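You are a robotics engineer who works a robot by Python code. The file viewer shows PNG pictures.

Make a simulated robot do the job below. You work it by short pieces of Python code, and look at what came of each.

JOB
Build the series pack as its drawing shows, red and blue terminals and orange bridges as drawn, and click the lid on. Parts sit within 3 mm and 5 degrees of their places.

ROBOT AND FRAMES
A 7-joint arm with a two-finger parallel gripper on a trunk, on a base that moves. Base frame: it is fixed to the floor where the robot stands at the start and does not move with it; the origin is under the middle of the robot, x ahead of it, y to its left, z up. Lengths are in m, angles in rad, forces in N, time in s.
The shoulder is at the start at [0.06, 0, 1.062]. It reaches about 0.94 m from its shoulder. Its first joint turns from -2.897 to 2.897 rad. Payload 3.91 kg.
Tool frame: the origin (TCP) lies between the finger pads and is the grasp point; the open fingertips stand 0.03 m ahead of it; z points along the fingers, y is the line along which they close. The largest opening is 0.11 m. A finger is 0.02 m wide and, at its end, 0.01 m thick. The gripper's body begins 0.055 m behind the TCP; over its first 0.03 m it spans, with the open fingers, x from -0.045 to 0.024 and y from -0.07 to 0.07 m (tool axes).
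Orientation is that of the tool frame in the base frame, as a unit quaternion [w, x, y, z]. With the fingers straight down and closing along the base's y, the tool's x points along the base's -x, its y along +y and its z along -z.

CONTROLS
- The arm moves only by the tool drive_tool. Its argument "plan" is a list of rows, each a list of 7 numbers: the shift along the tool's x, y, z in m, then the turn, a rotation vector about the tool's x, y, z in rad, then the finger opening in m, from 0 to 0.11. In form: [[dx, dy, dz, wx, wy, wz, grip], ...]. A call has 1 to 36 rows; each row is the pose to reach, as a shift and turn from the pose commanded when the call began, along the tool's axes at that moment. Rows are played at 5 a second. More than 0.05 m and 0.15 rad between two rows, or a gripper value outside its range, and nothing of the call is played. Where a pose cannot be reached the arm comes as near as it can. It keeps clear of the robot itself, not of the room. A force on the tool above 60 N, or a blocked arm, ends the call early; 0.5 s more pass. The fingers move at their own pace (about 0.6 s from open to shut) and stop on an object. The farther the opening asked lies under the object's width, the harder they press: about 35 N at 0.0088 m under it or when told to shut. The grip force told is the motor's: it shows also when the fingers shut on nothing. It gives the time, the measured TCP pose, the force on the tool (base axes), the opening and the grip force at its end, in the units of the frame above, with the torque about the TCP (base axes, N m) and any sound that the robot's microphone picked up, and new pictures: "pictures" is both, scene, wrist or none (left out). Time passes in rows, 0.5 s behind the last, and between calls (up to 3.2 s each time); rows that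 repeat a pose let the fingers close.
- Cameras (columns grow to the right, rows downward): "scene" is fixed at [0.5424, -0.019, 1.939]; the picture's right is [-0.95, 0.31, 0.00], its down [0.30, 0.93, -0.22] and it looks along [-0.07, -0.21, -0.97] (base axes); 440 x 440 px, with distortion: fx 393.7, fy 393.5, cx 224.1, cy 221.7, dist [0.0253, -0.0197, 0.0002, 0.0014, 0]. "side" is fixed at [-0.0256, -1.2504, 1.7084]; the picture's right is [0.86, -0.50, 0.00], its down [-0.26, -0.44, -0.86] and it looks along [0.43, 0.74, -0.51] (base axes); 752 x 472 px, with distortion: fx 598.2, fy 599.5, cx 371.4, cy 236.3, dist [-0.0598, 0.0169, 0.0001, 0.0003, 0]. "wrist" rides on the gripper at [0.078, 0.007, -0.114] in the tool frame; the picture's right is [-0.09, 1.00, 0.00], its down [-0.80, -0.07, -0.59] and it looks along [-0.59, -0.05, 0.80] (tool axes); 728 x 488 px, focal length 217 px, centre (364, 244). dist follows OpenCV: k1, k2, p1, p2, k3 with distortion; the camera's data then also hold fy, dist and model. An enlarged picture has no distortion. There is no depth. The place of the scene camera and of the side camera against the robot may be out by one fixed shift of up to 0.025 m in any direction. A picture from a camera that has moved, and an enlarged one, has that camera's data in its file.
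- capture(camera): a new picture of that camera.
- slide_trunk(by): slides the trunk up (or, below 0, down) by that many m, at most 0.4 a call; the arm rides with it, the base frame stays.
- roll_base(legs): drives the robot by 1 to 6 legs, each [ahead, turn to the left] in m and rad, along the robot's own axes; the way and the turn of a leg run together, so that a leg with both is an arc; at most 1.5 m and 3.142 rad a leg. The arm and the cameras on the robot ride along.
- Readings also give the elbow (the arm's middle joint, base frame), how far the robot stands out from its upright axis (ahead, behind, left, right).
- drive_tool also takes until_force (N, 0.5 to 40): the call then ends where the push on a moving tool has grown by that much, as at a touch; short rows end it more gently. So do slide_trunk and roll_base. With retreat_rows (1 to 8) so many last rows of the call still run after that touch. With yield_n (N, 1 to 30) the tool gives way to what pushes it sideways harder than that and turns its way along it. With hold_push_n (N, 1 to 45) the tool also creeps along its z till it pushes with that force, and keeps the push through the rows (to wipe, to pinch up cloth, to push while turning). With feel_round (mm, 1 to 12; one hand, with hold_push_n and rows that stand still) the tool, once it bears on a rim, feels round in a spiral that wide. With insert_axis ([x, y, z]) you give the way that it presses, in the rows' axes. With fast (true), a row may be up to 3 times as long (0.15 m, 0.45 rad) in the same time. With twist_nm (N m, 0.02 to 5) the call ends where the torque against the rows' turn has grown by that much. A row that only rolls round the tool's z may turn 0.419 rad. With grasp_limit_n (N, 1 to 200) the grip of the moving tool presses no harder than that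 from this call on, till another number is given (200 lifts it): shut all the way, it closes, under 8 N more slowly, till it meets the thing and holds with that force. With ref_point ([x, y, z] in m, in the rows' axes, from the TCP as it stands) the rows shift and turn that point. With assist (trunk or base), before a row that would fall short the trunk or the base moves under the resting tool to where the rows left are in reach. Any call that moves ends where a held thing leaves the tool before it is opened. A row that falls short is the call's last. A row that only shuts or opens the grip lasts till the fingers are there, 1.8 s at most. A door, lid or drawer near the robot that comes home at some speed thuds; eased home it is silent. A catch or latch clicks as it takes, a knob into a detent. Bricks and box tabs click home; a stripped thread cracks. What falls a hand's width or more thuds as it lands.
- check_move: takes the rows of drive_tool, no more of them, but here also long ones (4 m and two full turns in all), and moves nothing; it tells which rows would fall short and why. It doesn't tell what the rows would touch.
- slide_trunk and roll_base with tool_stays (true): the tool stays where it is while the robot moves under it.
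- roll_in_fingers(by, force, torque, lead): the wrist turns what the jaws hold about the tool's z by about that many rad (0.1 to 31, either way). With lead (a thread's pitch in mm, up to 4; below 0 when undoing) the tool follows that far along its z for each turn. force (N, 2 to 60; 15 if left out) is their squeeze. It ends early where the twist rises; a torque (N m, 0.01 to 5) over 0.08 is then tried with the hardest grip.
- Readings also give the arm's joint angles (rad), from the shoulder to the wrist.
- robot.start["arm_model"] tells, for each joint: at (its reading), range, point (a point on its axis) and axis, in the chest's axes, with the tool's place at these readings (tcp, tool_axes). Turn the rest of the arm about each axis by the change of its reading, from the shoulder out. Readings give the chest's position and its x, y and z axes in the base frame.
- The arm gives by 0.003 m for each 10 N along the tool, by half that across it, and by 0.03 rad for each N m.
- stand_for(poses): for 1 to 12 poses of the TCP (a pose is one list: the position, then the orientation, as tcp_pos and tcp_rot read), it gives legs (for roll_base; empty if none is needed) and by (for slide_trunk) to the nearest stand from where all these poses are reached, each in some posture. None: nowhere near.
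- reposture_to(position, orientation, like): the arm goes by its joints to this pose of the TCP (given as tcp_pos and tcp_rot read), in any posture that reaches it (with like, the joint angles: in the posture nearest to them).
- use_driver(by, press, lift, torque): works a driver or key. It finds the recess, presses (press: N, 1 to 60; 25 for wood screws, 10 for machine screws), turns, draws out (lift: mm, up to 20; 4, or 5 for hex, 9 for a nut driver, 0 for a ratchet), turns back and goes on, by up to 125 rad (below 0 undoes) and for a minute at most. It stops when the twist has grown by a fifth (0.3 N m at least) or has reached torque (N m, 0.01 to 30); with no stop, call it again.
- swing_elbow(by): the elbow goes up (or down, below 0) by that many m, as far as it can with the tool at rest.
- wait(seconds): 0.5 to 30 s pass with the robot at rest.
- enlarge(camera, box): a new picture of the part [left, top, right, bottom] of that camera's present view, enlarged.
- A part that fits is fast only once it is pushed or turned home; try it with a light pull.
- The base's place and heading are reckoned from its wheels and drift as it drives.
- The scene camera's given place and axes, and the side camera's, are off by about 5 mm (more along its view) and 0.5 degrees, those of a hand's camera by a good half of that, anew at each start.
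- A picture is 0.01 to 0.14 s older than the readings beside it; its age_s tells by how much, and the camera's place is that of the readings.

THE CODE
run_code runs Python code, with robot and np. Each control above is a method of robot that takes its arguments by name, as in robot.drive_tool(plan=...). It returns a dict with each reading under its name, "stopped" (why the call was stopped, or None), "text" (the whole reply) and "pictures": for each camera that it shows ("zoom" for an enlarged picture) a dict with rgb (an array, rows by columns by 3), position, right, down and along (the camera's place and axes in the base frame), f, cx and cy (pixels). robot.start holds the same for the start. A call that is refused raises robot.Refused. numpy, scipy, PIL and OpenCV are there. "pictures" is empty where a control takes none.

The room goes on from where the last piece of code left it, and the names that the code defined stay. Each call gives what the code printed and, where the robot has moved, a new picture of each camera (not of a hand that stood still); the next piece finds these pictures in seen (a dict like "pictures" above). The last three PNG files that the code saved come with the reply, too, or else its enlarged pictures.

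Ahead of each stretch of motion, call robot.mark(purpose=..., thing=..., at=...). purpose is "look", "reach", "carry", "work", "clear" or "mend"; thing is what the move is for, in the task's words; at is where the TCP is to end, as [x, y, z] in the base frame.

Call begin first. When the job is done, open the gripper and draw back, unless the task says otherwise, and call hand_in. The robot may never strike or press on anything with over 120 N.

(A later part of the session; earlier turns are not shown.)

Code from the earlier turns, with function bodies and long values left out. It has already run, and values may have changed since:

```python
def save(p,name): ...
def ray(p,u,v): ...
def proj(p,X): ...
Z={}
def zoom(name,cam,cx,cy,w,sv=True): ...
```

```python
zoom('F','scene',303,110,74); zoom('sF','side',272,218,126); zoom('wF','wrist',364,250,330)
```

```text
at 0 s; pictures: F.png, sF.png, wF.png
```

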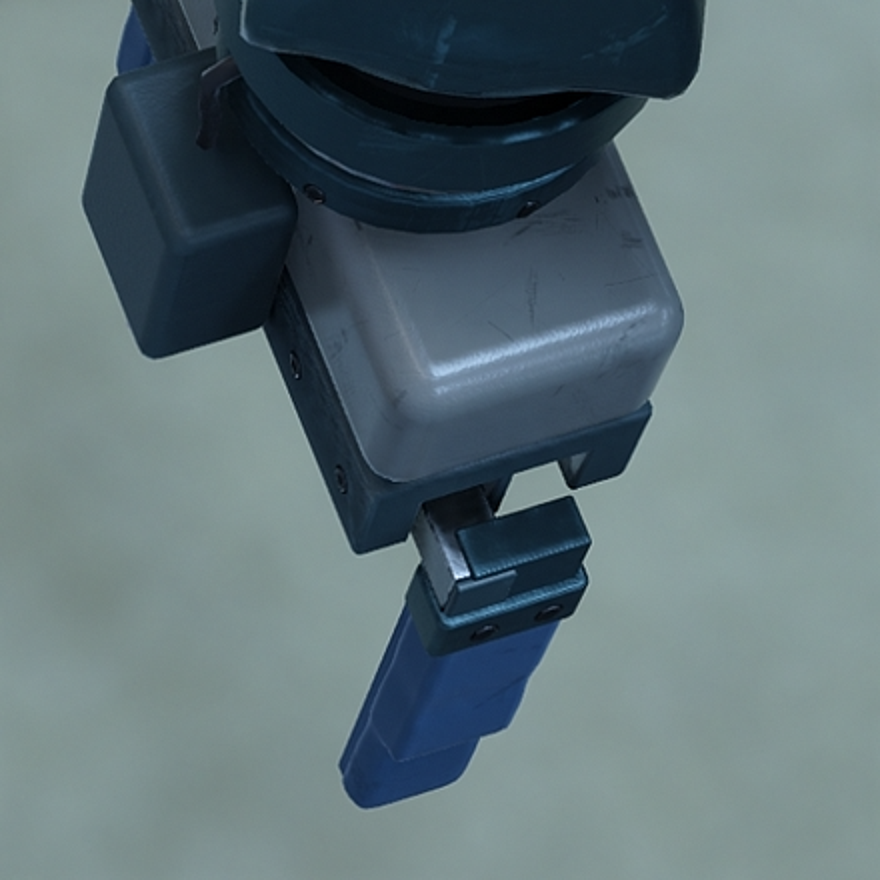

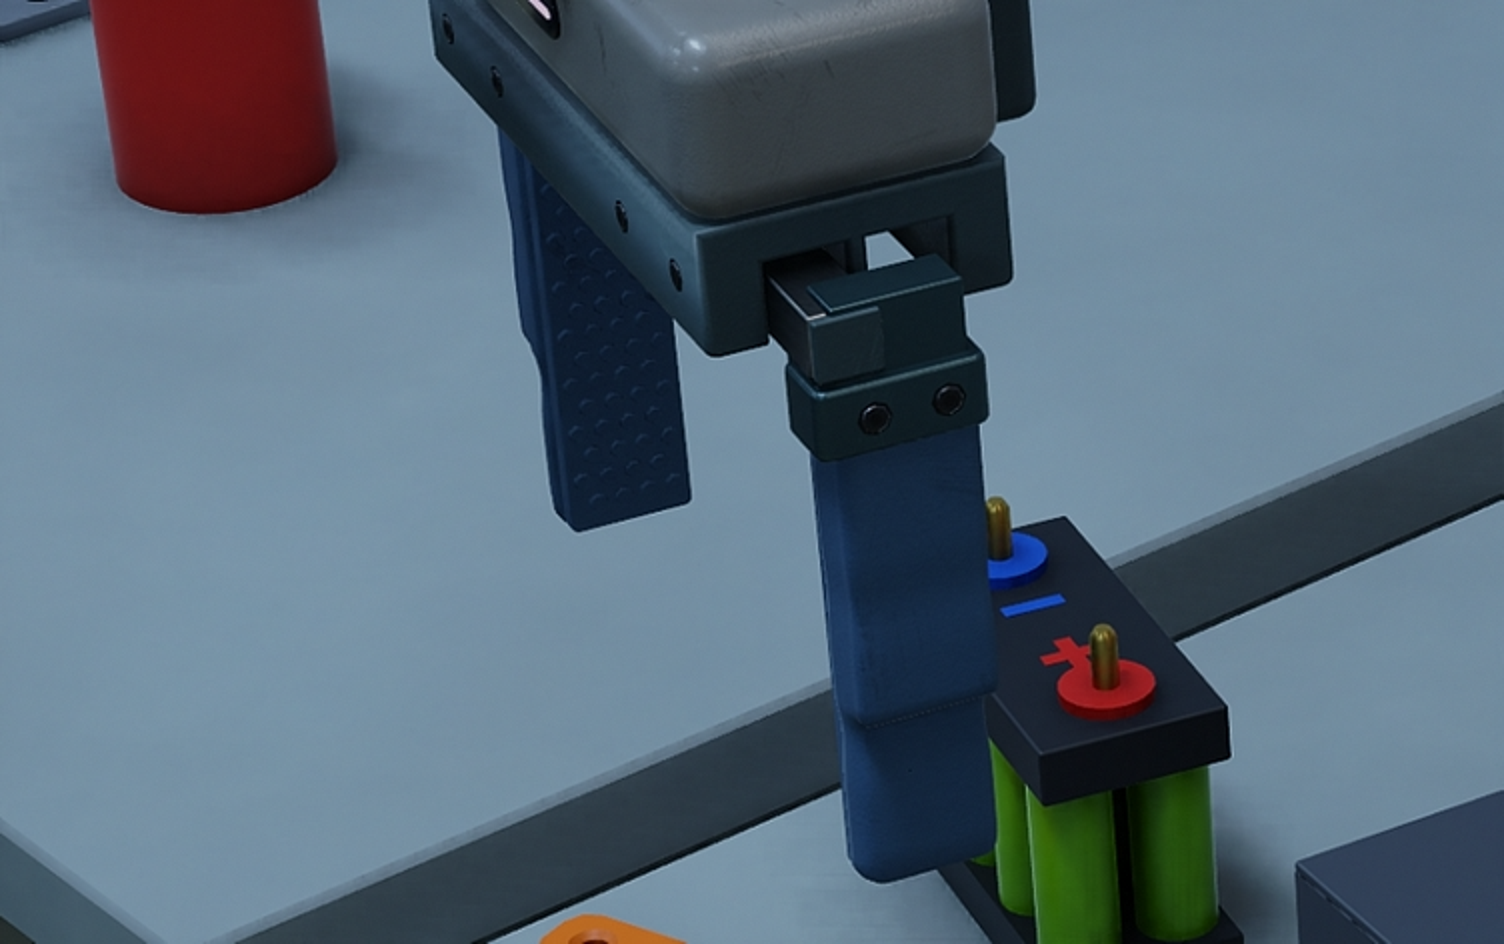

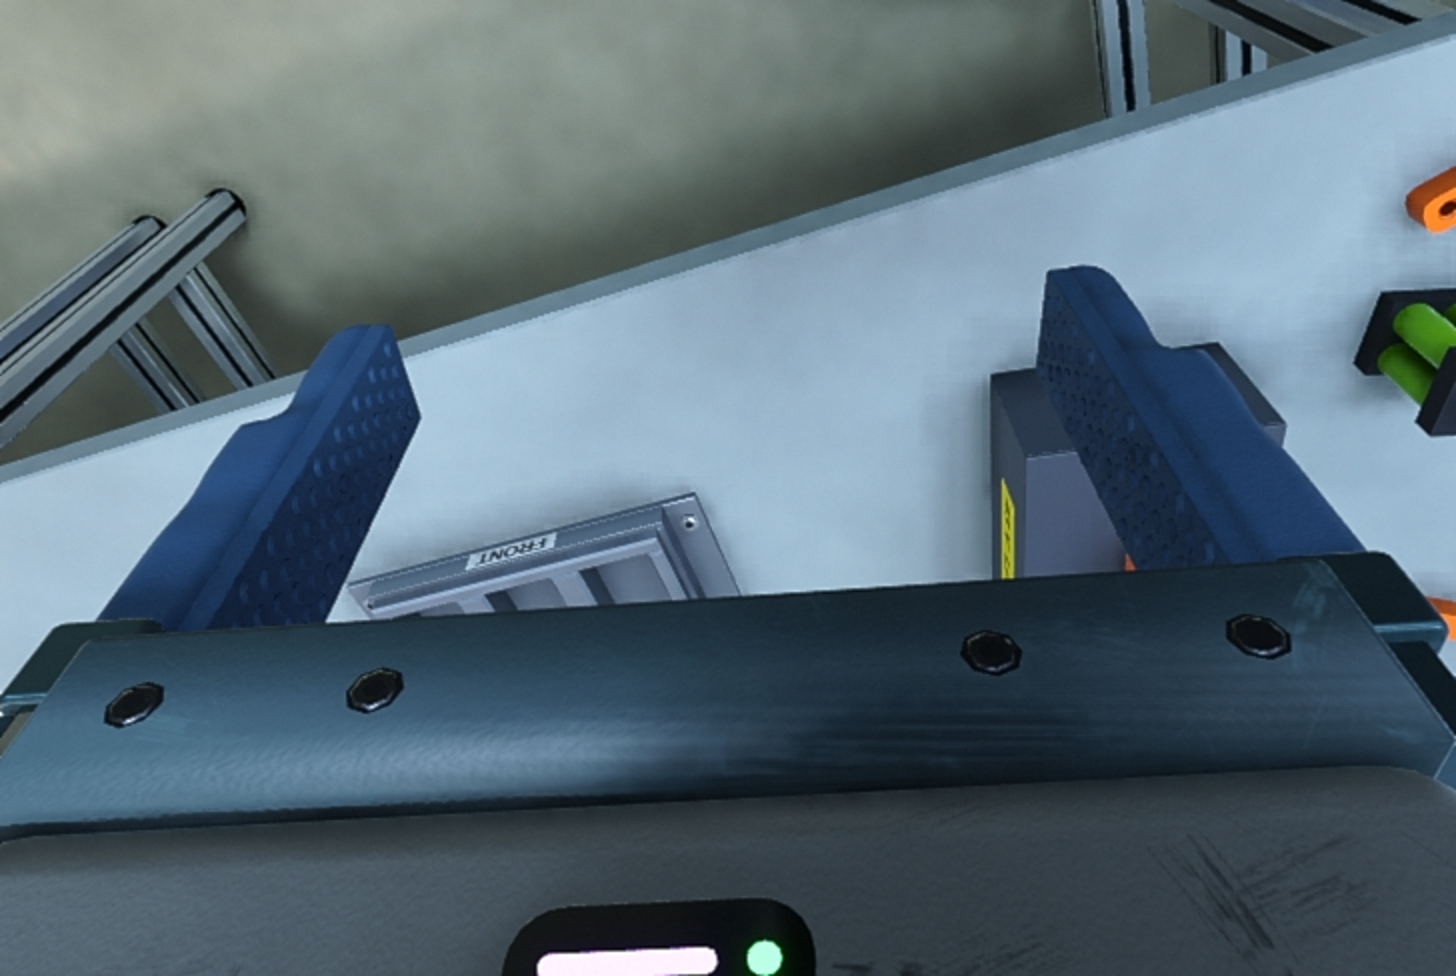

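```python
from scipy.spatial.transform import Rotation as Rot
from scipy.optimize import least_squares
def q2R(q): return Rot.from_quat([q[1],q[2],q[3],q[0]]).as_matrix()
def R2q(R):
    q=Rot.from_matrix(R).as_quat(); return [float(q[3]),float(q[0]),float(q[1]),float(q[2])]
def Rz(a): c,s=np.cos(a),np.sin(a); return np.array([[c,-s,0],[s,c,0],[0,0,1.]])
def rv(v): return Rot.from_rotvec(v).as_matrix()
def orth(M):
    U,_,V=np.linalg.svd(M); return U@V
S0=robot.start
def state(r): return dict(p=np.array(r['tcp_pos'],float),R=q2R(r['tcp_rot']),g=r['finger_gap'],q=np.array(r['joint angles']))
ST0=state(S0)
for k,p in Z.items():
    p['cam']='side' if k[0]=='s' else 'wrist' if k[0]=='w' else 'scene'
    p['st']=ST0
P={};PR={}
def par(n,v,sig=None):
    P[n]=np.atleast_1d(np.array(v,float)); 
    if sig is not None: PR[n]=(P[n].copy(),np.ones_like(P[n])*np.array(sig,float))
par('shift',[0,0,0],0.015)
for c in ['scene','side']:
    par(c+'_t',[0,0,0],0.006); par(c+'_r',[0,0,0],0.008); par(c+'_f',0,0.003)
par('wrist_t',[0,0,0],0.003); par('wrist_r',[0,0,0],0.005); par('wrist_f',0,0.003)
par('zt',0.85)
par('mod',[0.043,0.02,0.07,0.03,0.085,0.012],0.02) # hl,hw,H,pin,Hpin,plate
par('A',[0.47,0.2,-1.6]);par('B',[0.85,0,0.1]);par('C',[0.85,0.25,-0.7])
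par('lid',[0.6,0.02,0]);par('lidd',[0.095,0.057,0.09],0.03)
par('b1',[0.4,0.2,2.1]);par('b2',[0.7,0.27,1.2]);par('brd',[0.032,0.015],0.02)
par('tray',[0.66,-0.3,0.2]);par('trd',[0.057,0.117,0.005,0.04,0.105,0.008],0.02)
par('gs',[0.02,0.045,0.025,-0.06],0.02); par('fs',[0.005,0.015,-0.05],0.02); par('tip',[0.01,0.03],[0.0005,0.001])
def camof(p,P):
    Rc=orth(np.stack([p['right'],p['down'],p['along']],1)); t=np.array(p['position'],float); c=p['cam']
    if c=='wrist':
        t=t+Rc@P['wrist_t']
    else: t=t+P['shift']+P[c+'_t']
    Rc=Rc@rv(P[c+'_r'])
    k=p.get('dk')
    if k and k in P:
        t=t+P[k][:3]; Rc=rv(P[k][3:])@Rc
    return t,Rc,p['f']*(1+P[c+'_f'][0])
def prj(p,X,P_=None,cam=None):
    t,Rc,f=cam if cam is not None else camof(p,P_ or P)
    Y=(np.asarray(X)-t)@Rc
    return np.stack([p['cx']+f*Y[...,0]/Y[...,2],p['cy']+f*Y[...,1]/Y[...,2]],-1)
def back(p,u,v,z):
    t,Rc,f=camof(p,P); d=Rc@np.array([(u-p['cx'])/f,(v-p['cy'])/f,1]); return t+d*(z-t[2])/d[2]
def W(P,o,l): 
    return Rz(P[o][2])@np.array(l,float)+np.array([P[o][0],P[o][1],P['zt'][0]])
def pt(P,key,p):
    o=key[0]
    if key[1]=='c': m=P['mod']; return W(P,o,[key[2]*m[0],key[3]*m[1],key[4]*m[2]])
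    if key[1]=='pin': m=P['mod']; return W(P,o,[key[2]*m[3],0,m[4]])
    if key[1]=='lc': m=P['lidd']; return W(P,o,[key[2]*m[0],key[3]*m[1],key[4]*m[2]])
    if key[1]=='h': m=P['brd']; return W(P,o,[key[2]*m[0],0,m[1]])
    if key[1]=='tc': m=P['trd']; return W(P,o,[key[2]*m[0],key[3]*m[1],m[2]])
    if key[1]=='ts': m=P['trd']; return W(P,o,[key[2]*m[3],key[3]*m[4],m[5]])
    st=p['st']
    if key[1]=='tip': l=[key[2]*P['tip'][0],key[3]*st['g']/2,P['tip'][1]]
    if key[1]=='gs': m=P['gs']; l=[m[0],key[2]*m[key[3]],m[3]]
    if key[1]=='fs': m=P['fs']; l=[key[2]*m[0],key[3]*(st['g']/2+m[1]),m[2]]
    return st['p']+st['R']@np.array(l)
OBS=[]
def ob(v,o,kind,lst,sig=1.0):
    for k,uv in lst: OBS.append((v,(o,kind)+tuple(k),np.array(uv)/2,sig))
ob('mA','A','c',[((1,1,1),(124,315)),((1,-1,1),(322,258)),((-1,-1,1),(454,707)),((-1,1,1),(253,766))]); ob('mA','A','pin',[((1,),(249,357)),((-1,),(338,664))])
ob('sA','A','c',[((1,-1,1),(828,376)),((1,1,1),(1014,328)),((-1,1,1),(851,139)),((1,-1,0),(847,655)),((1,1,0),(1033,605))]); ob('sA','A','pin',[((1,),(890,249)),((-1,),(784,121))])
ob('wA','A','c',[((1,-1,1),(638,721)),((-1,-1,1),(1167,700)),((1,1,1),(548,912)),((-1,1,1),(1047,894)),((1,-1,0),(424,547)),((-1,-1,0),(897,526)),((1,1,0),(353,727))]); ob('wA','A','pin',[((1,),(733,864)),((-1,),(1090,849))])
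ob('mB','B','c',[((1,-1,1),(151,453)),((1,1,1),(240,627)),((-1,1,1),(640,402)),((-1,-1,1),(547,226)),((-1,1,0),(734,430)),((1,1,0),(357,647))]); ob('mB','B','pin',[((1,),(229,494)),((-1,),(502,339))])
ob('sB','B','c',[((-1,1,1),(839,588)),((-1,-1,1),(981,657)),((1,1,1),(1094,453)),((-1,1,0),(818,838)),((-1,-1,0),(959,913)),((1,-1,0),(1210,767))]); ob('sB','B','pin',[((-1,),(957,534)),((1,),(1129,443))])
ob('mC','C','c',[((1,-1,1),(241,261)),((1,1,1),(146,469)),((-1,1,1),(574,658)),((-1,-1,1),(665,446)),((1,-1,0),(344,219)),((-1,-1,0),(742,392)),((-1,1,0),(656,594))]); ob('mC','C','pin',[((1,),(235,408)),((-1,),(526,536))])
ob('sB','C','c',[((-1,-1,1),(218,132)),((1,-1,1),(571,160)),((1,1,1),(587,90)),((-1,1,1),(242,64)),((-1,-1,0),(212,366)),((1,-1,0),(560,396))]); ob('sB','C','pin',[((-1,),(288,44)),((1,),(523,62))])
ob('L','lid','lc',[((1,-1,1),(47,365)),((-1,-1,1),(677,108)),((-1,1,1),(838,489)),((1,1,1),(196,759)),((-1,1,0),(831,518))])
ob('sL','lid','lc',[((-1,1,1),(280,405)),((-1,-1,1),(551,640)),((1,-1,1),(1236,379)),((1,1,1),(946,172)),((-1,1,0),(295,677)),((-1,-1,0),(557,920)),((1,-1,0),(1226,649))])
ob('wF','lid','lc',[((-1,-1,0),(990,375)),((-1,-1,1),(1027,458))],0.7); ob('wA','lid','lc',[((-1,1,1),(186,881)),((-1,1,0),(12,674))])
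ob('mA','b1','h',[((-1,),(524,235)),((1,),(747,426))]);ob('sA','b1','h',[((-1,),(614,643)),((1,),(379,566))]);ob('wA','b1','h',[((-1,),(597,341)),((1,),(975,139))])
ob('b2','b2','h',[((-1,),(452,293)),((1,),(443,605))]);ob('sL','b2','h',[((-1,),(734,152)),((1,),(692,45))])
ob('T','tray','tc',[((-1,-1),(414,20)),((1,-1),(51,216)),((-1,1),(812,667)),((1,1),(437,877))])
ob('sT','tray','tc',[((-1,1),(69,298)),((-1,-1),(1030,927)),((1,-1),(1417,605)),((1,1),(465,44))])
ob('wT','tray','tc',[((-1,-1),(196,639)),((-1,1),(1140,394))])
ob('T','tray','ts',[((-1,-1),(377,65)),((1,-1),(113,208)),((-1,1),(741,663)),((1,1),(471,817))])
ob('sT','tray','ts',[((-1,-1),(1046,837)),((1,-1),(1326,605)),((-1,1),(159,268))])
ob('wT','tray','ts',[((-1,1),(1123,468)),((-1,-1),(257,688))])
ob('wF','g','tip',[((1,-1),(389,324)),((-1,-1),(421,416)),((1,1),(1047,270)),((-1,1),(1036,365))])
ob('sF','g','tip',[((1,1),(575,533)),((-1,1),(692,502))],1.5)
ob('wF','g','gs',[((-1,1),(133,705)),((-1,2),(374,690)),((1,2),(991,652)),((1,1),(1258,637))])
ob('sF','g','gs',[((-1,1),(676,274)),((-1,2),(622,216)),((1,2),(497,81)),((1,1),(447,28))])
ob('sF','g','fs',[((1,-1),(875,417)),((-1,-1),(949,399))]); ob('F','g','fs',[((-1,1),(484,633)),((1,1),(548,612))])
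EXTRA=[]
def solve(names=None,verbose=True):
    names=names or list(P)
    sizes=[len(P[n]) for n in names]
    def unpack(x):
        Q=dict(P);i=0
        for n,s in zip(names,sizes): Q[n]=x[i:i+s];i+=s
        return Q
    def res(x):
        Q=unpack(x); cams={}; r=[]
        for v,k,uv,s in OBS:
            if v not in cams: cams[v]=camof(Z[v],Q)
            r.append((prj(Z[v],pt(Q,k,Z[v]),cam=cams[v])-uv)/s)
        for f in EXTRA: r.append(f(Q))
        for n in names:
            if n in PR: r.append((Q[n]-PR[n][0])/PR[n][1])
        return np.concatenate(r)
    s=least_squares(res,np.concatenate([P[n] for n in names]),x_scale=0.001,loss='soft_l1',f_scale=1.5)
    Q=unpack(s.x); P.update({n:Q[n].copy() for n in names})
    sd=np.sqrt(np.diag(np.linalg.pinv(s.jac.T@s.jac))); SD=unpack(sd)
    if verbose:
        for n in names: print(n,np.round(P[n],4),'+-',np.round(SD[n],4))
        print('rms',np.sqrt(np.mean(s.fun**2)))
        for i,(v,k,uv,sg) in enumerate(OBS):
            e=s.fun[2*i:2*i+2]
            if np.linalg.norm(e)>2: print(v,k,np.round(e,1))
np.set_printoptions(suppress=True,linewidth=160)
solve()
```

```text
shift [-0.0112  0.0019 -0.0106] +- [0.0046 0.006  0.0052]
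scene_t [-0.0034 -0.0072 -0.0015] +- [0.0048 0.0065 0.0046]
scene_r [-0.0054  0.0041  0.0027] +- [0.0019 0.0018 0.0018]
scene_f [0.0024] +- [0.0028]
side_t [ 0.0016  0.0079 -0.0001] +- [0.0047 0.0068 0.0045]
side_r [ 0.0036 -0.0049 -0.0005] +- [0.0008 0.0017 0.0011]
side_f [0.0008] +- [0.0026]
wrist_t [ 0.0018 -0.0006 -0.0039] +- [0.0002 0.0006 0.001 ]
wrist_r [ 0.0043 -0.0032  0.0006] +- [0.001  0.0015 0.0014]
wrist_f [-0.0004] +- [0.0017]
zt [0.8541] +- [0.0022]
mod [0.0472 0.0215 0.0707 0.0316 0.0879 0.012 ] +- [0.0003 0.0001 0.0004 0.0002 0.0005 0.02  ]
A [ 0.4616  0.0063 -1.6139] +- [0.0013 0.002  0.0028]
B [ 0.8374 -0.2347  0.2184] +- [0.0031 0.0013 0.0036]
C [ 0.8351  0.0353 -0.7037] +- [0.0032 0.0024 0.0033]
lid [ 0.5636 -0.1709  0.0778] +- [0.0017 0.0013 0.0024]
lidd [0.0982 0.0606 0.0786] +- [0.0005 0.0003 0.0005]
b1 [ 0.3722 -0.0043  2.1131] +- [0.001  0.002  0.0066]
b2 [0.6793 0.0615 1.249 ] +- [0.0025 0.0024 0.0081]
brd [0.0317 0.0151] +- [0.0002 0.0004]
tray [ 0.6247 -0.5131  0.2281] +- [0.002  0.0011 0.0021]
trd [0.0614 0.1198 0.0047 0.0447 0.1103 0.0087] +- [0.0004 0.0006 0.0005 0.0003 0.0006 0.0005]
gs [ 0.023   0.0452  0.0248 -0.0627] +- [0.0003 0.0003 0.0002 0.001 ]
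fs [ 0.0054  0.0157 -0.0476] +- [0.0002 0.001  0.0011]
tip [0.0094 0.0302] +- [0.0002 0.001 ]
rms 0.5314382396677957
wA ('A', 'pin', -1) [1.1 1.9]
at 0 s; pictures: none, as the robot has not moved
```

```python
def tri(lst,sc=2):
    A=np.zeros((3,3));b=np.zeros(3);L=[]
    for v,uv in lst:
        p=Z[v];t,Rc,f=camof(p,P); d=Rc@np.array([(uv[0]/sc-p['cx'])/f,(uv[1]/sc-p['cy'])/f,1]);d/=np.linalg.norm(d)
        M=np.eye(3)-np.outer(d,d);A+=M;b+=M@t;L.append((M,t))
    X=np.linalg.solve(A,b); return X,max(np.linalg.norm(M@(X-t)) for M,t in L)
def loc(o,X): return Rz(-P[o][2])@(X-np.array([P[o][0],P[o][1],P['zt'][0]]))
for nm,l in [('rim top front right outer',[('T',(420,55)),('sT',(946,728))]),
 ('ledge front right',[('T',(436,47)),('sT',(946,799))]),
 ('ledge back right',[('T',(67,247)),('sT',(1336,486))]),
 ('ledge front left',[('T',(767,590)),('sT',(146,286)),('wT',(1050,463))]),
 ('rim top back right outer',[('T',(82,240)),('sT',(1310,450))]),
 ('rim top back left outer',[('T',(394,767)),('sT',(548,12))]),
 ('rim top back left inner',[('T',(412,757)),('sT',(527,25))]),
 ('div1 top front -y',[('T',(585,393)),('sT',(484,389))]),
 ('div1 top front +y',[('T',(609,434)),('sT',(432,354))]),
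 ('div2 top front -y',[('T',(480,217)),('sT',(744,553))]),
 ('div2 top front +y',[('T',(503,258)),('sT',(686,514))]),
 ('div1 chamfer front +y',[('T',(622,440)),('sT',(413,359))]),
 ('div2 chamfer front +y',[('T',(516,264)),('sT',(666,520))]),
 ]:
    X,e=tri(l); print(nm,np.round(loc('tray',X)*1000,1),round(e*1000,1))
def hit(v,uv,o,axis,val):
    p=Z[v];t,Rc,f=camof(p,P); d=Rz(-P[o][2])@Rc@np.array([(uv[0]/2-p['cx'])/f,(uv[1]/2-p['cy'])/f,1]);t=loc(o,t)
    return np.round((t+d*(val-t[axis])/d[axis])*1000,1)
for uv in [(547,143),(785,284),(1038,435)]: print('floor',hit('sT',uv,'tray',2,0.005))
for uv in [(552,55),(793,194),(1051,344),(244,252),(486,405),(745,570),(413,359),(666,520),(936,691),(980,718),(945,741),(174,254),(1313,458)]: print('chamf',hit('sT',uv,'tray',2,0.027))
print('handle')
for uv in [(645,449),(910,347),(607,416)]: print(hit('sL',uv,'lid',2,P['lidd'][2]))
for uv in [(645,367),(910,268)]: print(hit('sL',uv,'lid',1,-0.009))
for uv in [(293,440),(553,333),(578,388),(317,496)]: print(hit('L',uv,'lid',2,0.1))
print('bridge')
for uv in [(402,400),(496,400),(453,239),(441,661)]: print(hit('b2',uv,'b2',2,0.015))
print('module')
for uv in [(829,427),(845,603)]: print(hit('sA',uv,'A',0,P['mod'][0]))
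for uv in [(844,307),(942,302),(879,290),(903,290),(893,305)]: print(hit('sA',uv,'A',0,P['mod'][3]))
for uv in [(506,235),(541,235),(500,235),(548,235)]: print(hit('mA',uv,'b1',2,0.015))
_zoom=zoom
CUR={'st':ST0}
def zoom(name,cam,cx,cy,w,sv=True):
    p=_zoom(name,cam,cx,cy,w,sv); p['cam']=cam; p['st']=CUR['st']; return p
zoom('sD','side',555,285,330); zoom('D','scene',110,160,220)
```

```text
rim top front right outer [-55.7 -93.7  31.1] 0.1
ledge front right [-61.5 -99.1  21.4] 0.0
ledge back right [ 61.4 -99.   21.2] 0.1
ledge front left [-61.   99.2  20.4] 0.5
rim top back right outer [ 56.7 -94.3  29.9] 0.5
rim top back left outer [55.5 94.  30.8] 0.3
rim top back left inner [49.5 94.2 30.5] 0.1
div1 top front -y [-45.6  24.3  31.1] 0.3
div1 top front +y [-45.1  38.4  30.8] 0.0
div2 top front -y [-45.9 -39.5  31.2] 0.1
div2 top front +y [-45.3 -25.   31. ] 0.1
div1 chamfer front +y [-47.5  41.2  29.1] 0.1
div2 chamfer front +y [-47.8 -22.3  29.2] 0.1
floor [48.1 85.4  5. ]
floor [48.2 22.3  5. ]
floor [ 48.1 -40.9   5. ]
chamf [49.  86.8 27. ]
chamf [49.4 23.7 27. ]
chamf [ 49.5 -40.1  27. ]
chamf [-45.4  87.5  27. ]
chamf [-45.4  24.   27. ]
chamf [-45.6 -39.8  27. ]
chamf [-45.4  42.7  27. ]
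chamf [-45.6 -20.8  27. ]
chamf [-45.6 -84.1  27. ]
chamf [-45.4 -93.9  27. ]
chamf [-54.9 -93.2  27. ]
chamf [-56.1  96.6  27. ]
chamf [ 58.7 -94.6  27. ]
handle
[-36.9  -6.   78.6]
[41.5 -3.9 78.6]
[-36.4  11.5  78.6]
[-38.4  -9.  103.6]
[ 37.7  -9.  104.9]
[ 39.3  -9.3 100. ]
[-39.4  -9.2 100. ]
[-40.   8. 100.]
[ 38.8   8.  100. ]
bridge
[ -9.7 -10.1  15. ]
[-9.8 10.  15. ]
[-42.7  -0.2  15. ]
[42.7 -0.2 15. ]
module
[ 47.2 -21.8  58.4]
[ 47.2 -21.3  13.6]
[ 31.6 -11.   77. ]
[31.6 11.2 72.1]
[31.6 -2.9 79. ]
[31.6  2.5 77.5]
[31.6  0.  74.4]
[-34.8  -2.5  15. ]
[-28.9   2.6  15. ]
[-35.8  -3.4  15. ]
[-27.7   3.6  15. ]
at 0 s; pictures: sD.png, D.png
```

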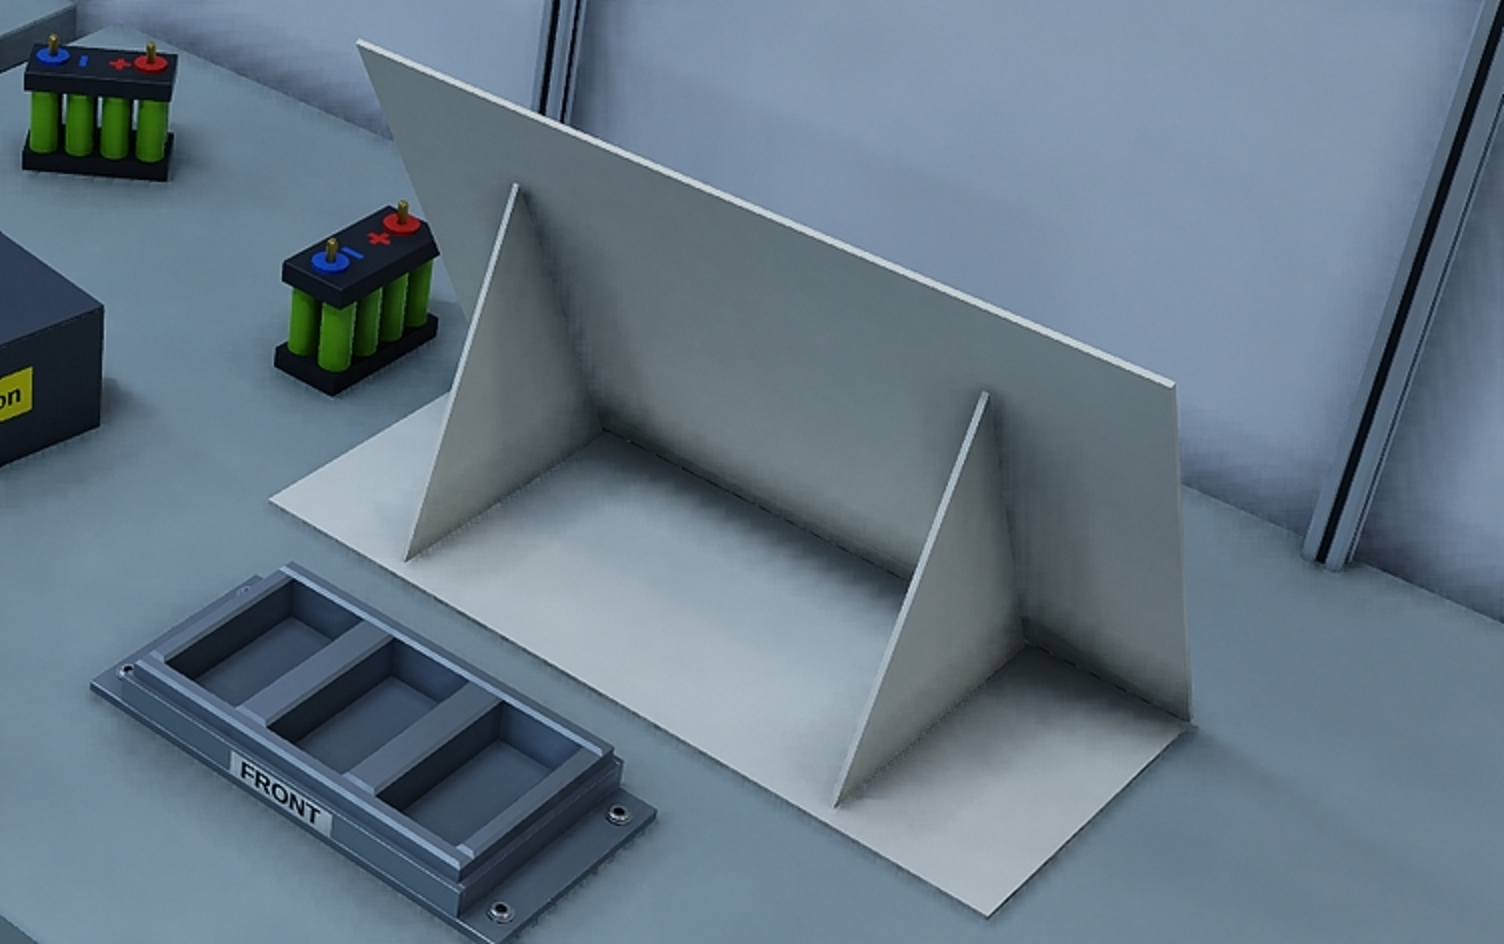

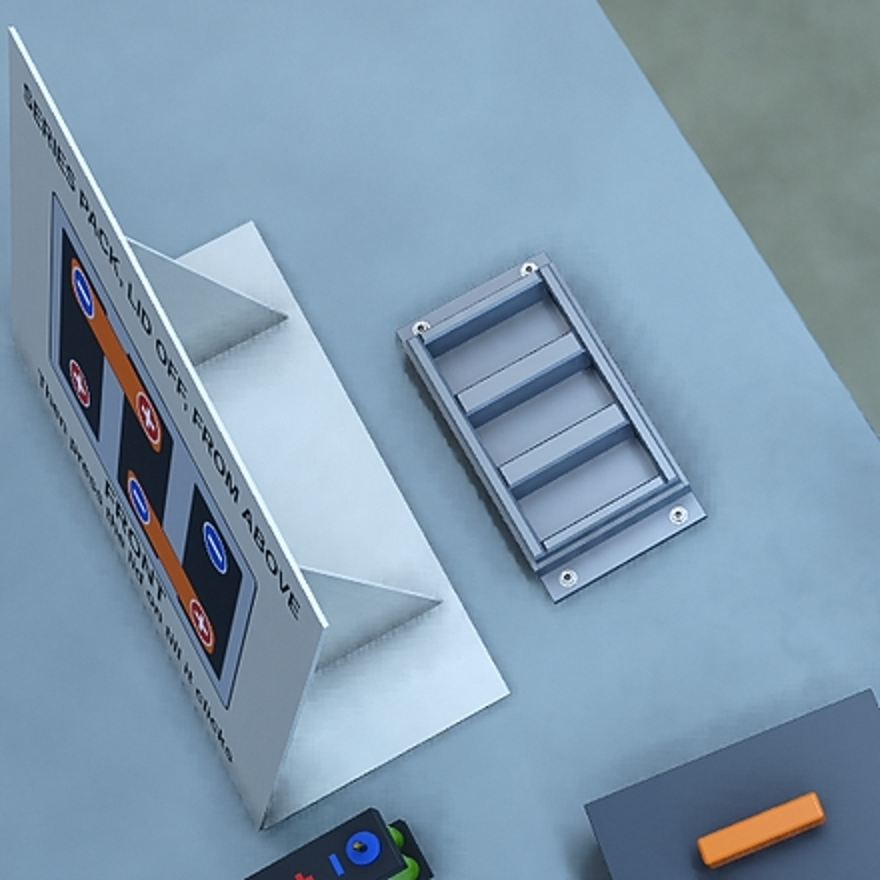

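```python
STAND={}
for nm,l in [('topL',[('sD',(358,42)),('D',(327,625))]),('topR',[('sD',(1175,385)),('D',(12,27))]),('footFL',[('sD',(269,499)),('D',(510,692))]),('footFR',[('sD',(988,917)),('D',(251,221))])]:
    X,e=tri(l); STAND[nm]=X; print(nm,np.round(X,4),round(e*1000,1),'tray',np.round(loc('tray',X),3),'B',np.round(loc('B',X),3))
X=back(Z['D'],263/2,829/2,P['zt'][0]); STAND['botL']=X; print(X,loc('B',X),loc('tray',X))
X=back(Z['sD'],1191/2,725/2,P['zt'][0]); STAND['botR']=X; print(X)
print('post',back(Z['sD'],1330/2,565/2,P['zt'][0]), 'corner',back(Z['sD'],110/2,28/2,P['zt'][0]))
AM=S0['arm_model']; Q0=np.array(AM['at']); RNG=np.array(AM['range']); PTS=np.array(AM['point']); AX=np.array(AM['axis']); AX/=np.linalg.norm(AX,axis=1)[:,None]
CH=np.array(S0['chest position'])
def fk(q,ch=None,full=False):
    ch=CH if ch is None else ch
    R=np.eye(3);t=np.zeros(3);pts=[];axs=[]
    for i in range(7):
        pts.append(R@PTS[i]+t+ch);axs.append(R@AX[i])
        Ri=rv(AX[i]*(q[i]-Q0[i])); t=t+R@(PTS[i]-Ri@PTS[i]); R=R@Ri
    p=R@np.array(AM['tcp'])+t+ch; Rt=R@orth(np.array(AM['tool_axes']).T)
    return (p,Rt,np.array(pts),np.array(axs)) if full else (p,Rt)
RD=np.diag([-1.,1,-1])
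def Ry(a): return Rz(a)@RD   # tool down, yaw a (0 = as at start)
def ik(p,R,q0,ch=None):
    q=np.array(q0,float)
    for it in range(200):
        pp,RR,pts,axs=fk(q,ch,True)
        e=np.r_[p-pp,Rot.from_matrix(R@RR.T).as_rotvec()*0.3]
        if np.linalg.norm(e)<1e-5: break
        J=np.vstack([np.cross(axs,pp-pts).T,axs.T*0.3])
        dq=J.T@np.linalg.solve(J@J.T+1e-4*np.eye(6),e); dq*=min(1,0.15/np.abs(dq).max())
        q=np.clip(q+dq,RNG[:,0],RNG[:,1])
    return q,np.linalg.norm(e)
zt=P['zt'][0]
for nm,o,z,yaws in [('A','A',0.07,[0,np.pi]),('B','B',0.07,[0,np.pi,-np.pi]),('C','C',0.07,[0,np.pi,-np.pi]),('tray','tray',0.075,[0,np.pi/2,-np.pi/2,np.pi,-np.pi]),('b1','b1',0.033,[0,-np.pi]),('b2','b2',0.033,[0,-np.pi]),('lid','lid',0.11,[0])]:
    for dy in yaws:
        q=Q0.copy();yw=P[o][2]+dy; tg=np.r_[P[o][:2],zt+z]
        for s in np.linspace(0,1,15): q,e=ik(ST0['p']+(tg-ST0['p'])*s,Ry(yw*s),q)
        print(nm,round(yw,2),np.round(q,2),round(e,4))
zoom('sG','side',255,165,270)
```

```text
topL [ 0.7436 -0.3223  1.1147] 0.1 tray [0.159 0.159 0.261] B [-0.111 -0.065  0.261]
topR [ 0.8311 -0.7278  1.1151] 0.1 tray [ 0.153 -0.256  0.261] B [-0.113 -0.48   0.261]
footFL [ 0.7037 -0.3308  0.8567] 0.0 tray [0.118 0.16  0.003] B [-0.151 -0.065  0.003]
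footFR [ 0.7916 -0.7363  0.8558] 0.5 tray [ 0.112 -0.255  0.002] B [-0.153 -0.48   0.002]
[ 0.88864518 -0.291871    0.85414852] [ 0.03761291 -0.06692468 -0.        ] [ 0.30712661  0.15583593 -0.        ]
[ 0.97699206 -0.69618974  0.85414852]
post [ 1.14560425 -0.64978351  0.85414852] corner [0.95098511 0.19637785 0.85414852]
A -1.61 [-2.5  -0.5  -2.36  2.18 -0.58  0.68  2.16] 0.0
A 1.53 [-2.17 -0.86 -1.85  2.18 -1.05  0.99 -0.58] 0.0
B 0.22 [-2.74 -1.43 -2.1   0.26 -1.03  1.52 -0.39] 0.0709
B 3.36 [-2.68 -1.46 -1.61  0.33 -1.49  1.56 -2.97] 0.1822
B -2.92 [-2.78 -1.39 -2.53  0.26 -0.6   1.48  2.71] 0.0705
C -0.7 [-2.86 -1.47 -1.64  0.11 -1.49  1.64  0.82] 0.1704
C 2.44 [-2.85 -1.47 -1.61  0.29 -1.51  1.63 -2.23] 0.2145
C -3.85 [-2.86 -1.4  -2.57  0.2  -0.54  1.53  3.  ] 0.2857
tray 0.23 [-2.27 -1.4  -2.07  0.31 -1.05  1.56 -0.83] 0.028
tray 1.8 [-2.26 -1.43 -1.87  0.31 -1.25  1.59 -2.38] 0.0279
tray -1.34 [-2.29 -1.38 -2.3   0.31 -0.82  1.53  0.72] 0.0281
tray 3.37 [-2.31 -1.47 -1.54  0.18 -1.56  1.63 -3.  ] 0.297
tray -2.91 [-2.32 -1.35 -2.55  0.31 -0.58  1.5   2.26] 0.028
b1 2.11 [-2.02 -0.93 -1.78  2.47 -1.27  0.96 -0.93] 0.0
b1 -1.03 [-2.46 -0.43 -2.39  2.47 -0.73  0.45  1.72] 0.0
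b2 1.25 [-2.68 -1.2  -2.04  1.33 -1.07  1.25 -0.56] 0.0
b2 -1.89 [-2.86 -1.   -2.47  1.33 -0.65  1.04  2.39] 0.0
lid 0.08 [-2.1  -0.87 -2.04  1.69 -0.86  1.14  0.23] 0.0
at 0 s; pictures: sG.png
```

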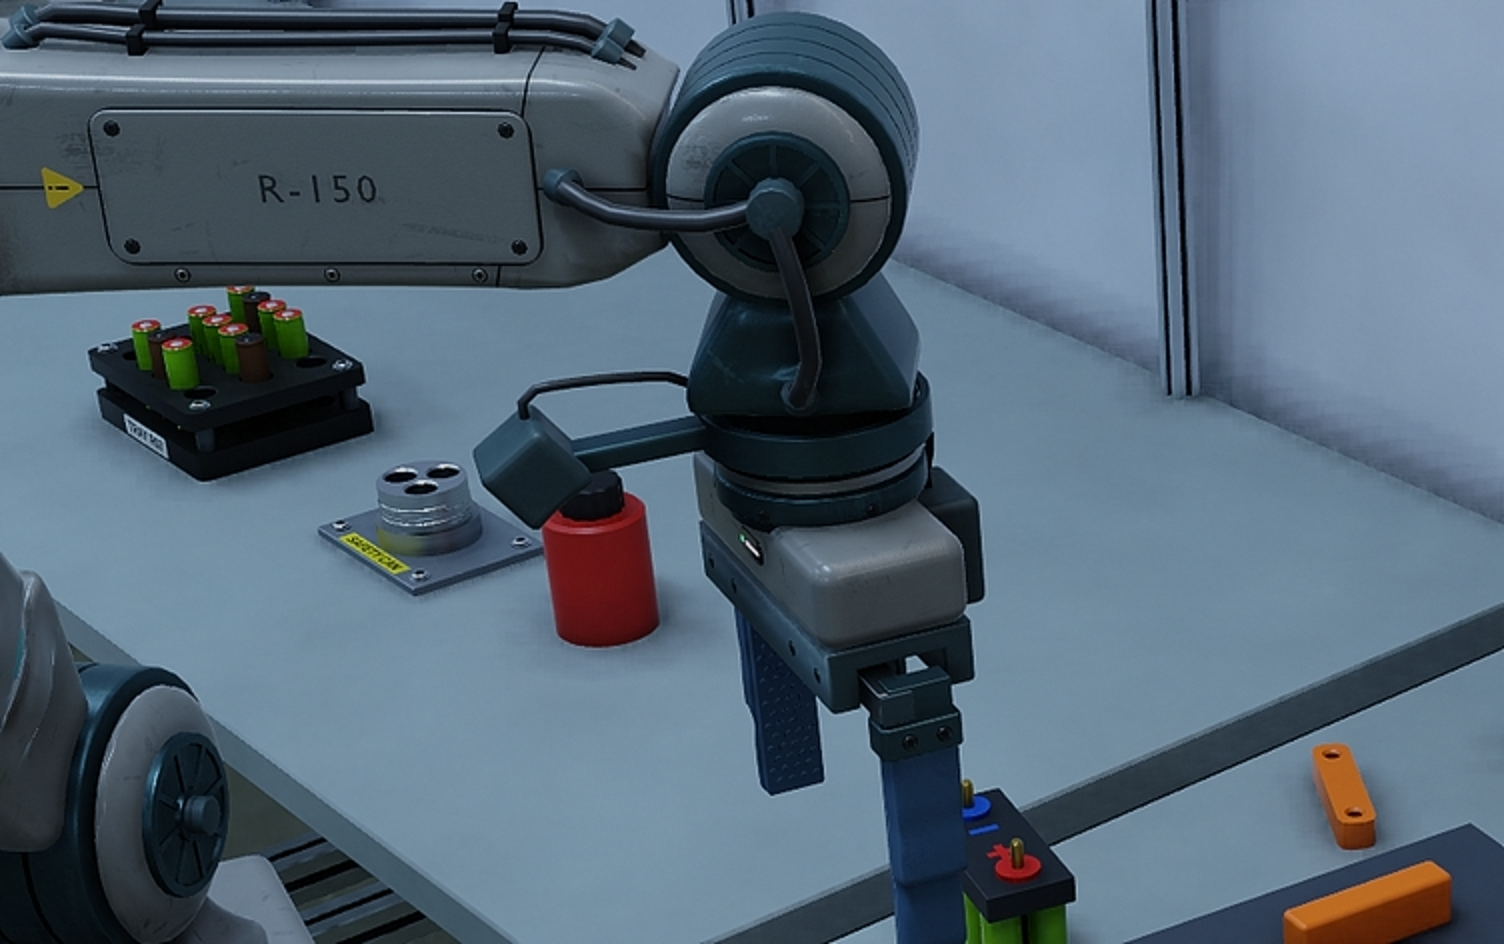

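```python
zoom('S','scene',220,220,438); zoom('sS','side',250,310,500); zoom('wS','wrist',364,244,726)
def pose(p,yaw): return [float(x) for x in p]+R2q(Ry(yaw))
ty=P['tray'][2]
poses=[pose(np.r_[P['A'][:2],zt+0.07],1.53),pose(np.r_[P['B'][:2],zt+0.07],0.22),pose(np.r_[P['C'][:2],zt+0.07],-0.7),pose(np.r_[P['C'][:2],zt+0.2],-0.7),pose(W(P,'tray',[0,-0.063,0.075]),ty),pose(W(P,'tray',[0,-0.063,0.22]),ty),pose(np.r_[P['b1'][:2],zt+0.033],2.11),pose(np.r_[P['b2'][:2],zt+0.033],1.25),pose(np.r_[P['lid'][:2],zt+0.11],0.08)]
print(robot.stand_for(poses=poses))
print(np.linalg.norm(PTS[3]-PTS[1]),np.linalg.norm(PTS[5]-PTS[3]))
for q4 in [0.035,0.3,0.6,0.8,1.0,1.2,2.2,2.4,2.565]:
    q=Q0.copy();q[3]=q4;_,_,pts,_=fk(q,full=True);print(q4,np.linalg.norm(pts[5]-pts[1]))
```

```text
{'stopped': None, 'text': 'legs: [[0.0, -0.675], [0.4802, 0.0], [0.0, 0.937]]\nby: -0.2', 'legs': [[0.0, -0.675], [0.4802, 0.0], [0.0, 0.937]], 'by': -0.2, 'pictures': {}}
0.3818700040589729 0.35204935733501913
0.035 0.7312270722958163
0.3 0.7331188847928123
0.6 0.7197837979140175
0.8 0.7018957165702545
1.0 0.6770084134386716
1.2 0.645372155575998
2.2 0.3993304294138558
2.4 0.3360771978766473
2.565 0.281431373292255
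at 0 s; pictures: scene, wrist, side, S.png, sS.png, wS.png
```

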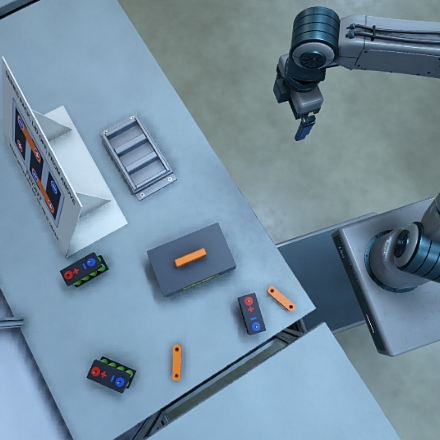

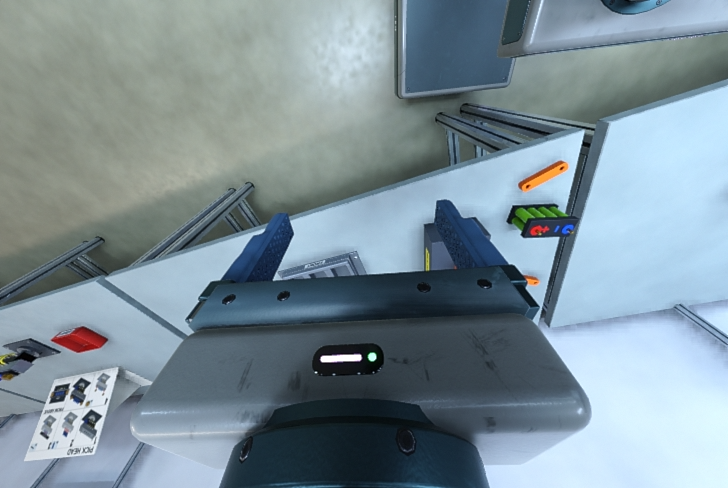

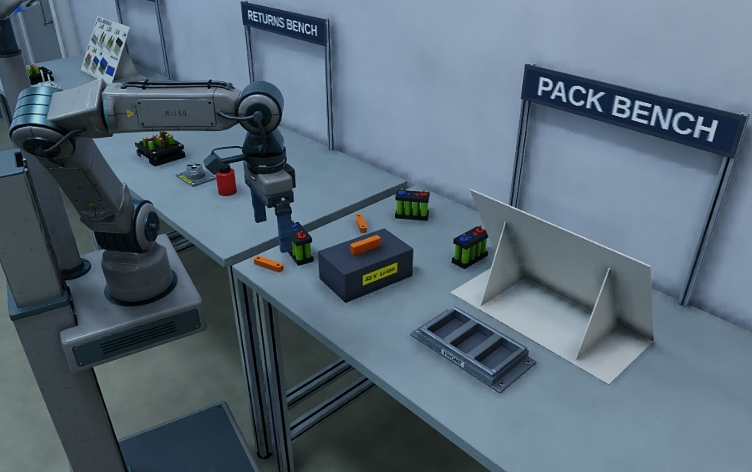

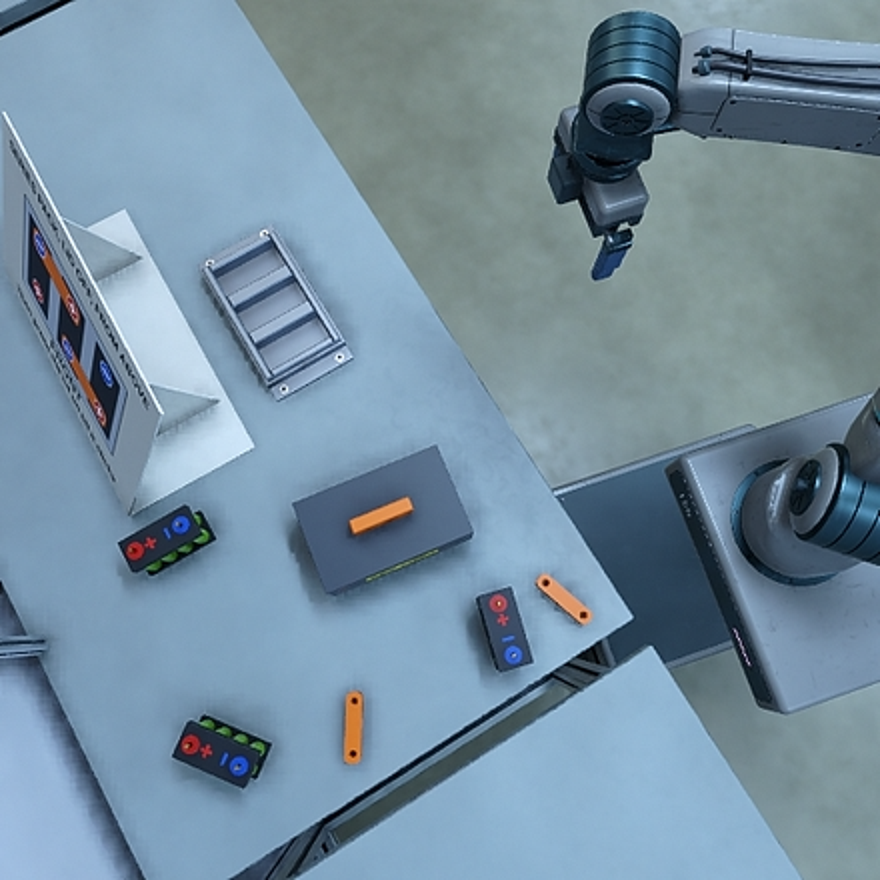

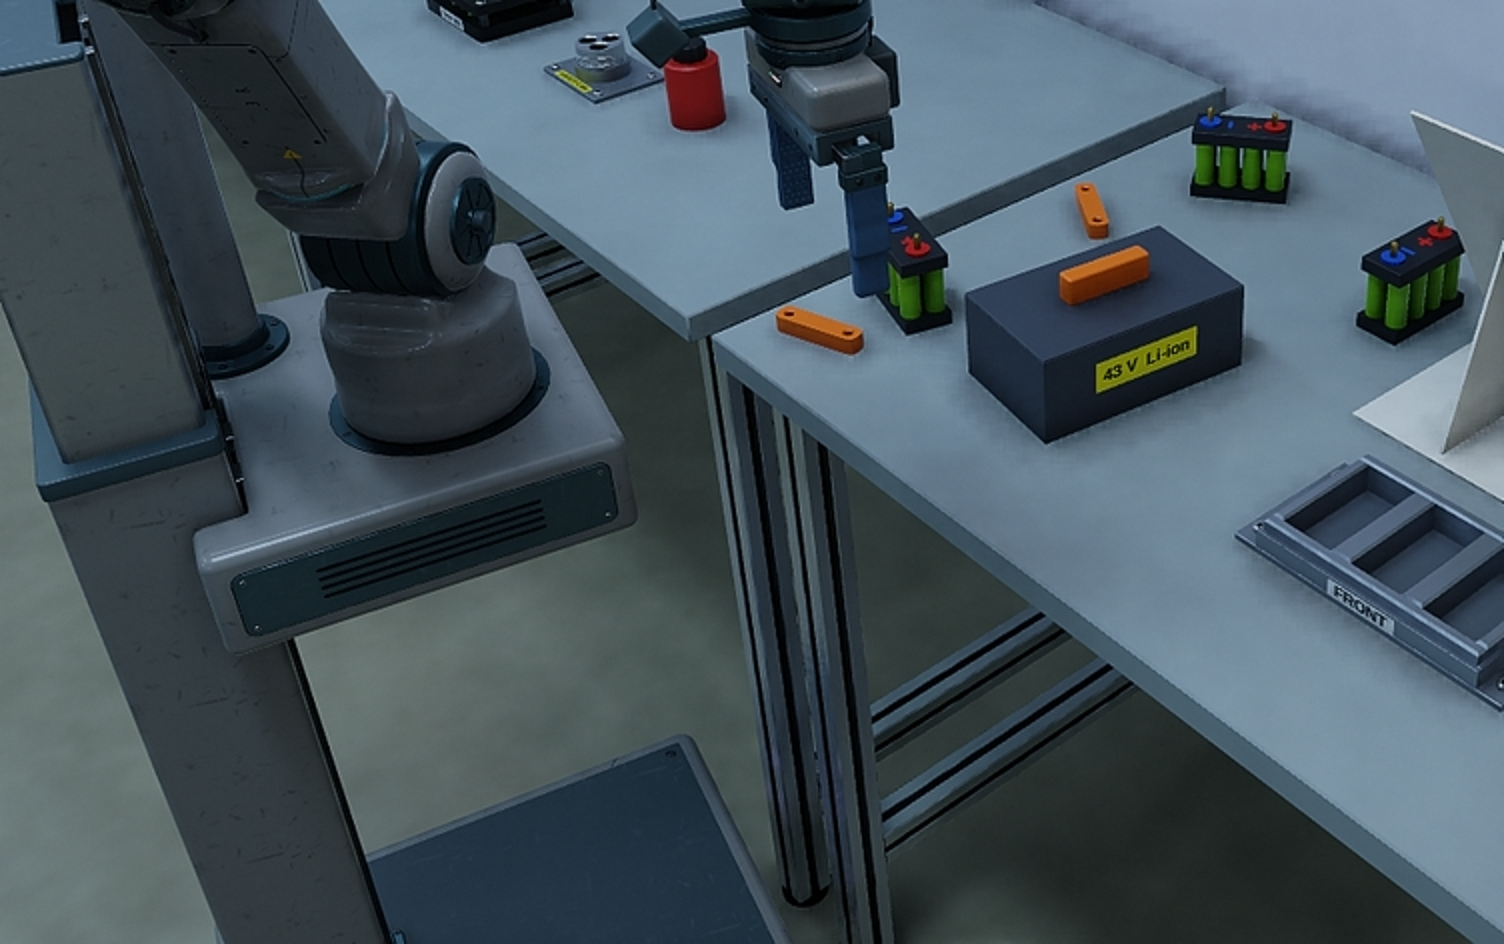

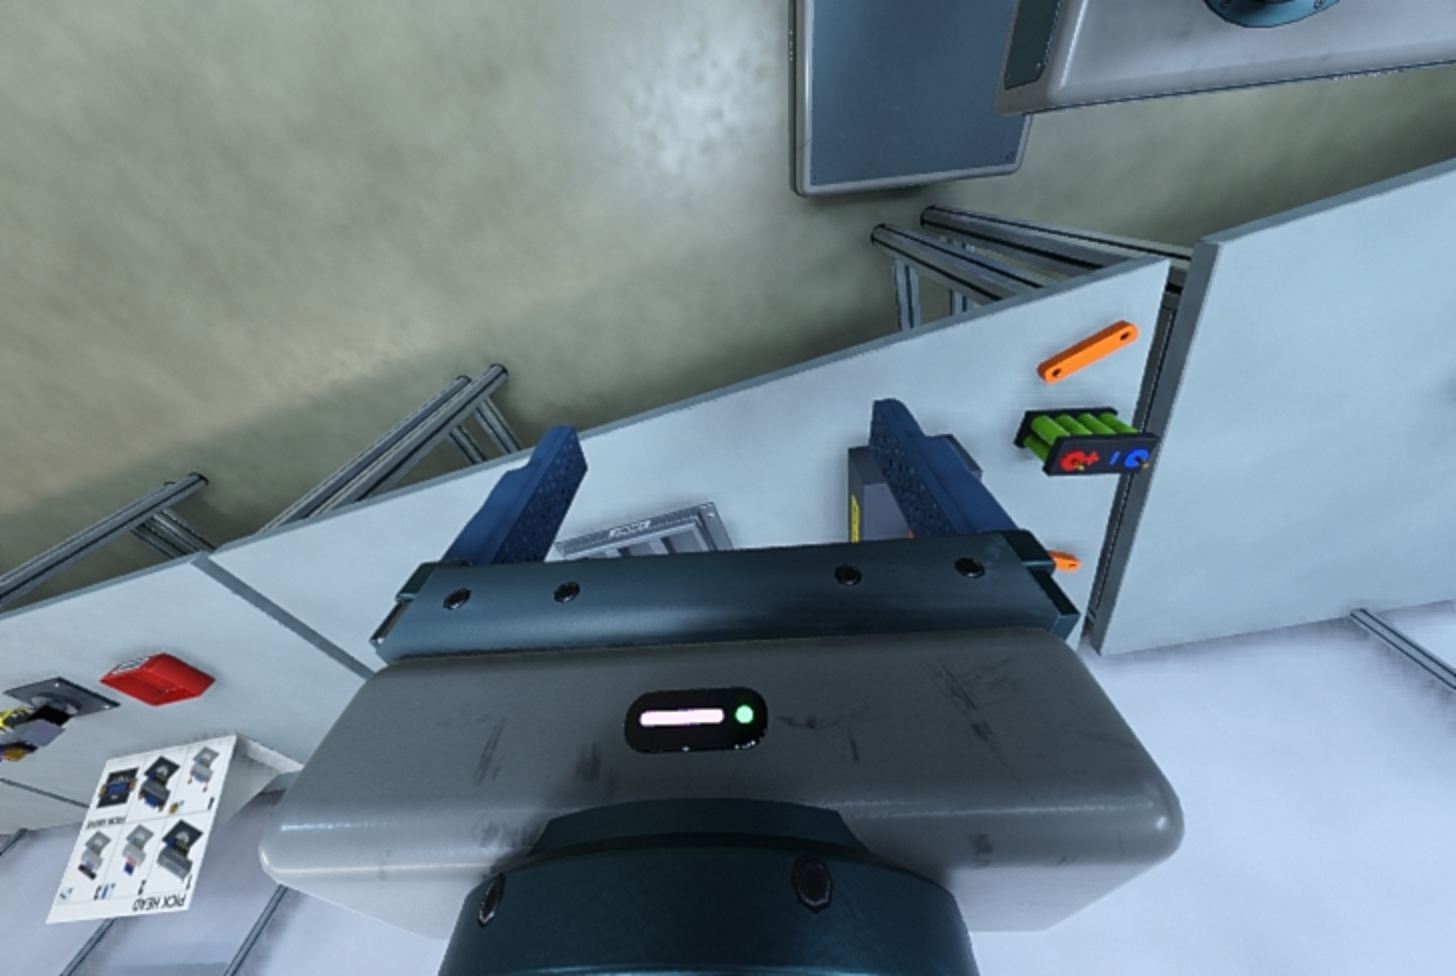

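```python
for nm,l in [('corner',[('S',(634,618)),('sS',(712,337)),('wS',(1170,261))]),('corner2',[('S',(651,646)),('sS',(689,320)),('wS',(1220,245))]),
 ('plat FR top',[('S',(675,459)),('sS',(623,436)),('wS',(1046,96))]),('plat FL top',[('S',(780,713)),('sS',(517,242))]),('plat FR bot',[('sS',(634,523)),('wS',(998,111))]),
 ('base FL top',[('sS',(690,736)),('wS',(1020,170))]),('leg2 foot',[('sS',(806,895)),('wS',(928,215))])]:
    X,e=tri(l); print(nm,np.round(X,3),round(e*1000,1))
print('edge',back(Z['S'],234/2,0,zt),back(Z['S'],555/2,493/2,zt))
for uv in [(878,235),(928,215),(498,373),(460,383)]: print('leg',back(Z['wS'],uv[0]/2,uv[1]/2,0))
for z in [0.1,0.15,0.2]: print('base FR',back(Z['wS'],802/2,195/2,z),back(Z['wS'],1020/2,170/2,z),back(Z['S'],750/2,425/2,z))
for z in [0.9]: print('plat RR',back(Z['sS'],205/2,560/2,z))
```

```text
corner [0.292 0.048 0.851] 1.2
corner2 [0.283 0.089 0.849] 1.3
plat FR top [ 0.17  -0.13   0.899] 5.7
plat FL top [0.172 0.208 0.901] 0.8
plat FR bot [ 0.167 -0.125  0.818] 0.3
base FL top [0.243 0.215 0.239] 2.8
leg2 foot [0.328 0.136 0.009] 1.5
edge [ 0.54556946 -1.03684579  0.85414852] [ 0.33329039 -0.14077491  0.85414852]
leg [0.36055775 0.01736085 0.        ]
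leg [0.32719017 0.13932378 0.        ]
leg [ 0.63282897 -1.12317865  0.        ]
leg [ 0.6537859  -1.25666878  0.        ]
base FR [ 0.24998823 -0.19449032  0.1       ] [0.24783919 0.29087735 0.1       ] [-0.29695822 -0.23097655  0.1       ]
base FR [ 0.24732769 -0.20123304  0.15      ] [0.24526765 0.26403091 0.15      ] [-0.27438638 -0.22532047  0.15      ]
base FR [ 0.24466714 -0.20797575  0.2       ] [0.24269612 0.23718448 0.2       ] [-0.25181455 -0.21966439  0.2       ]
plat RR [-0.11936684 -0.12043084  0.9       ]
at 0 s; pictures: none, as the robot has not moved
```

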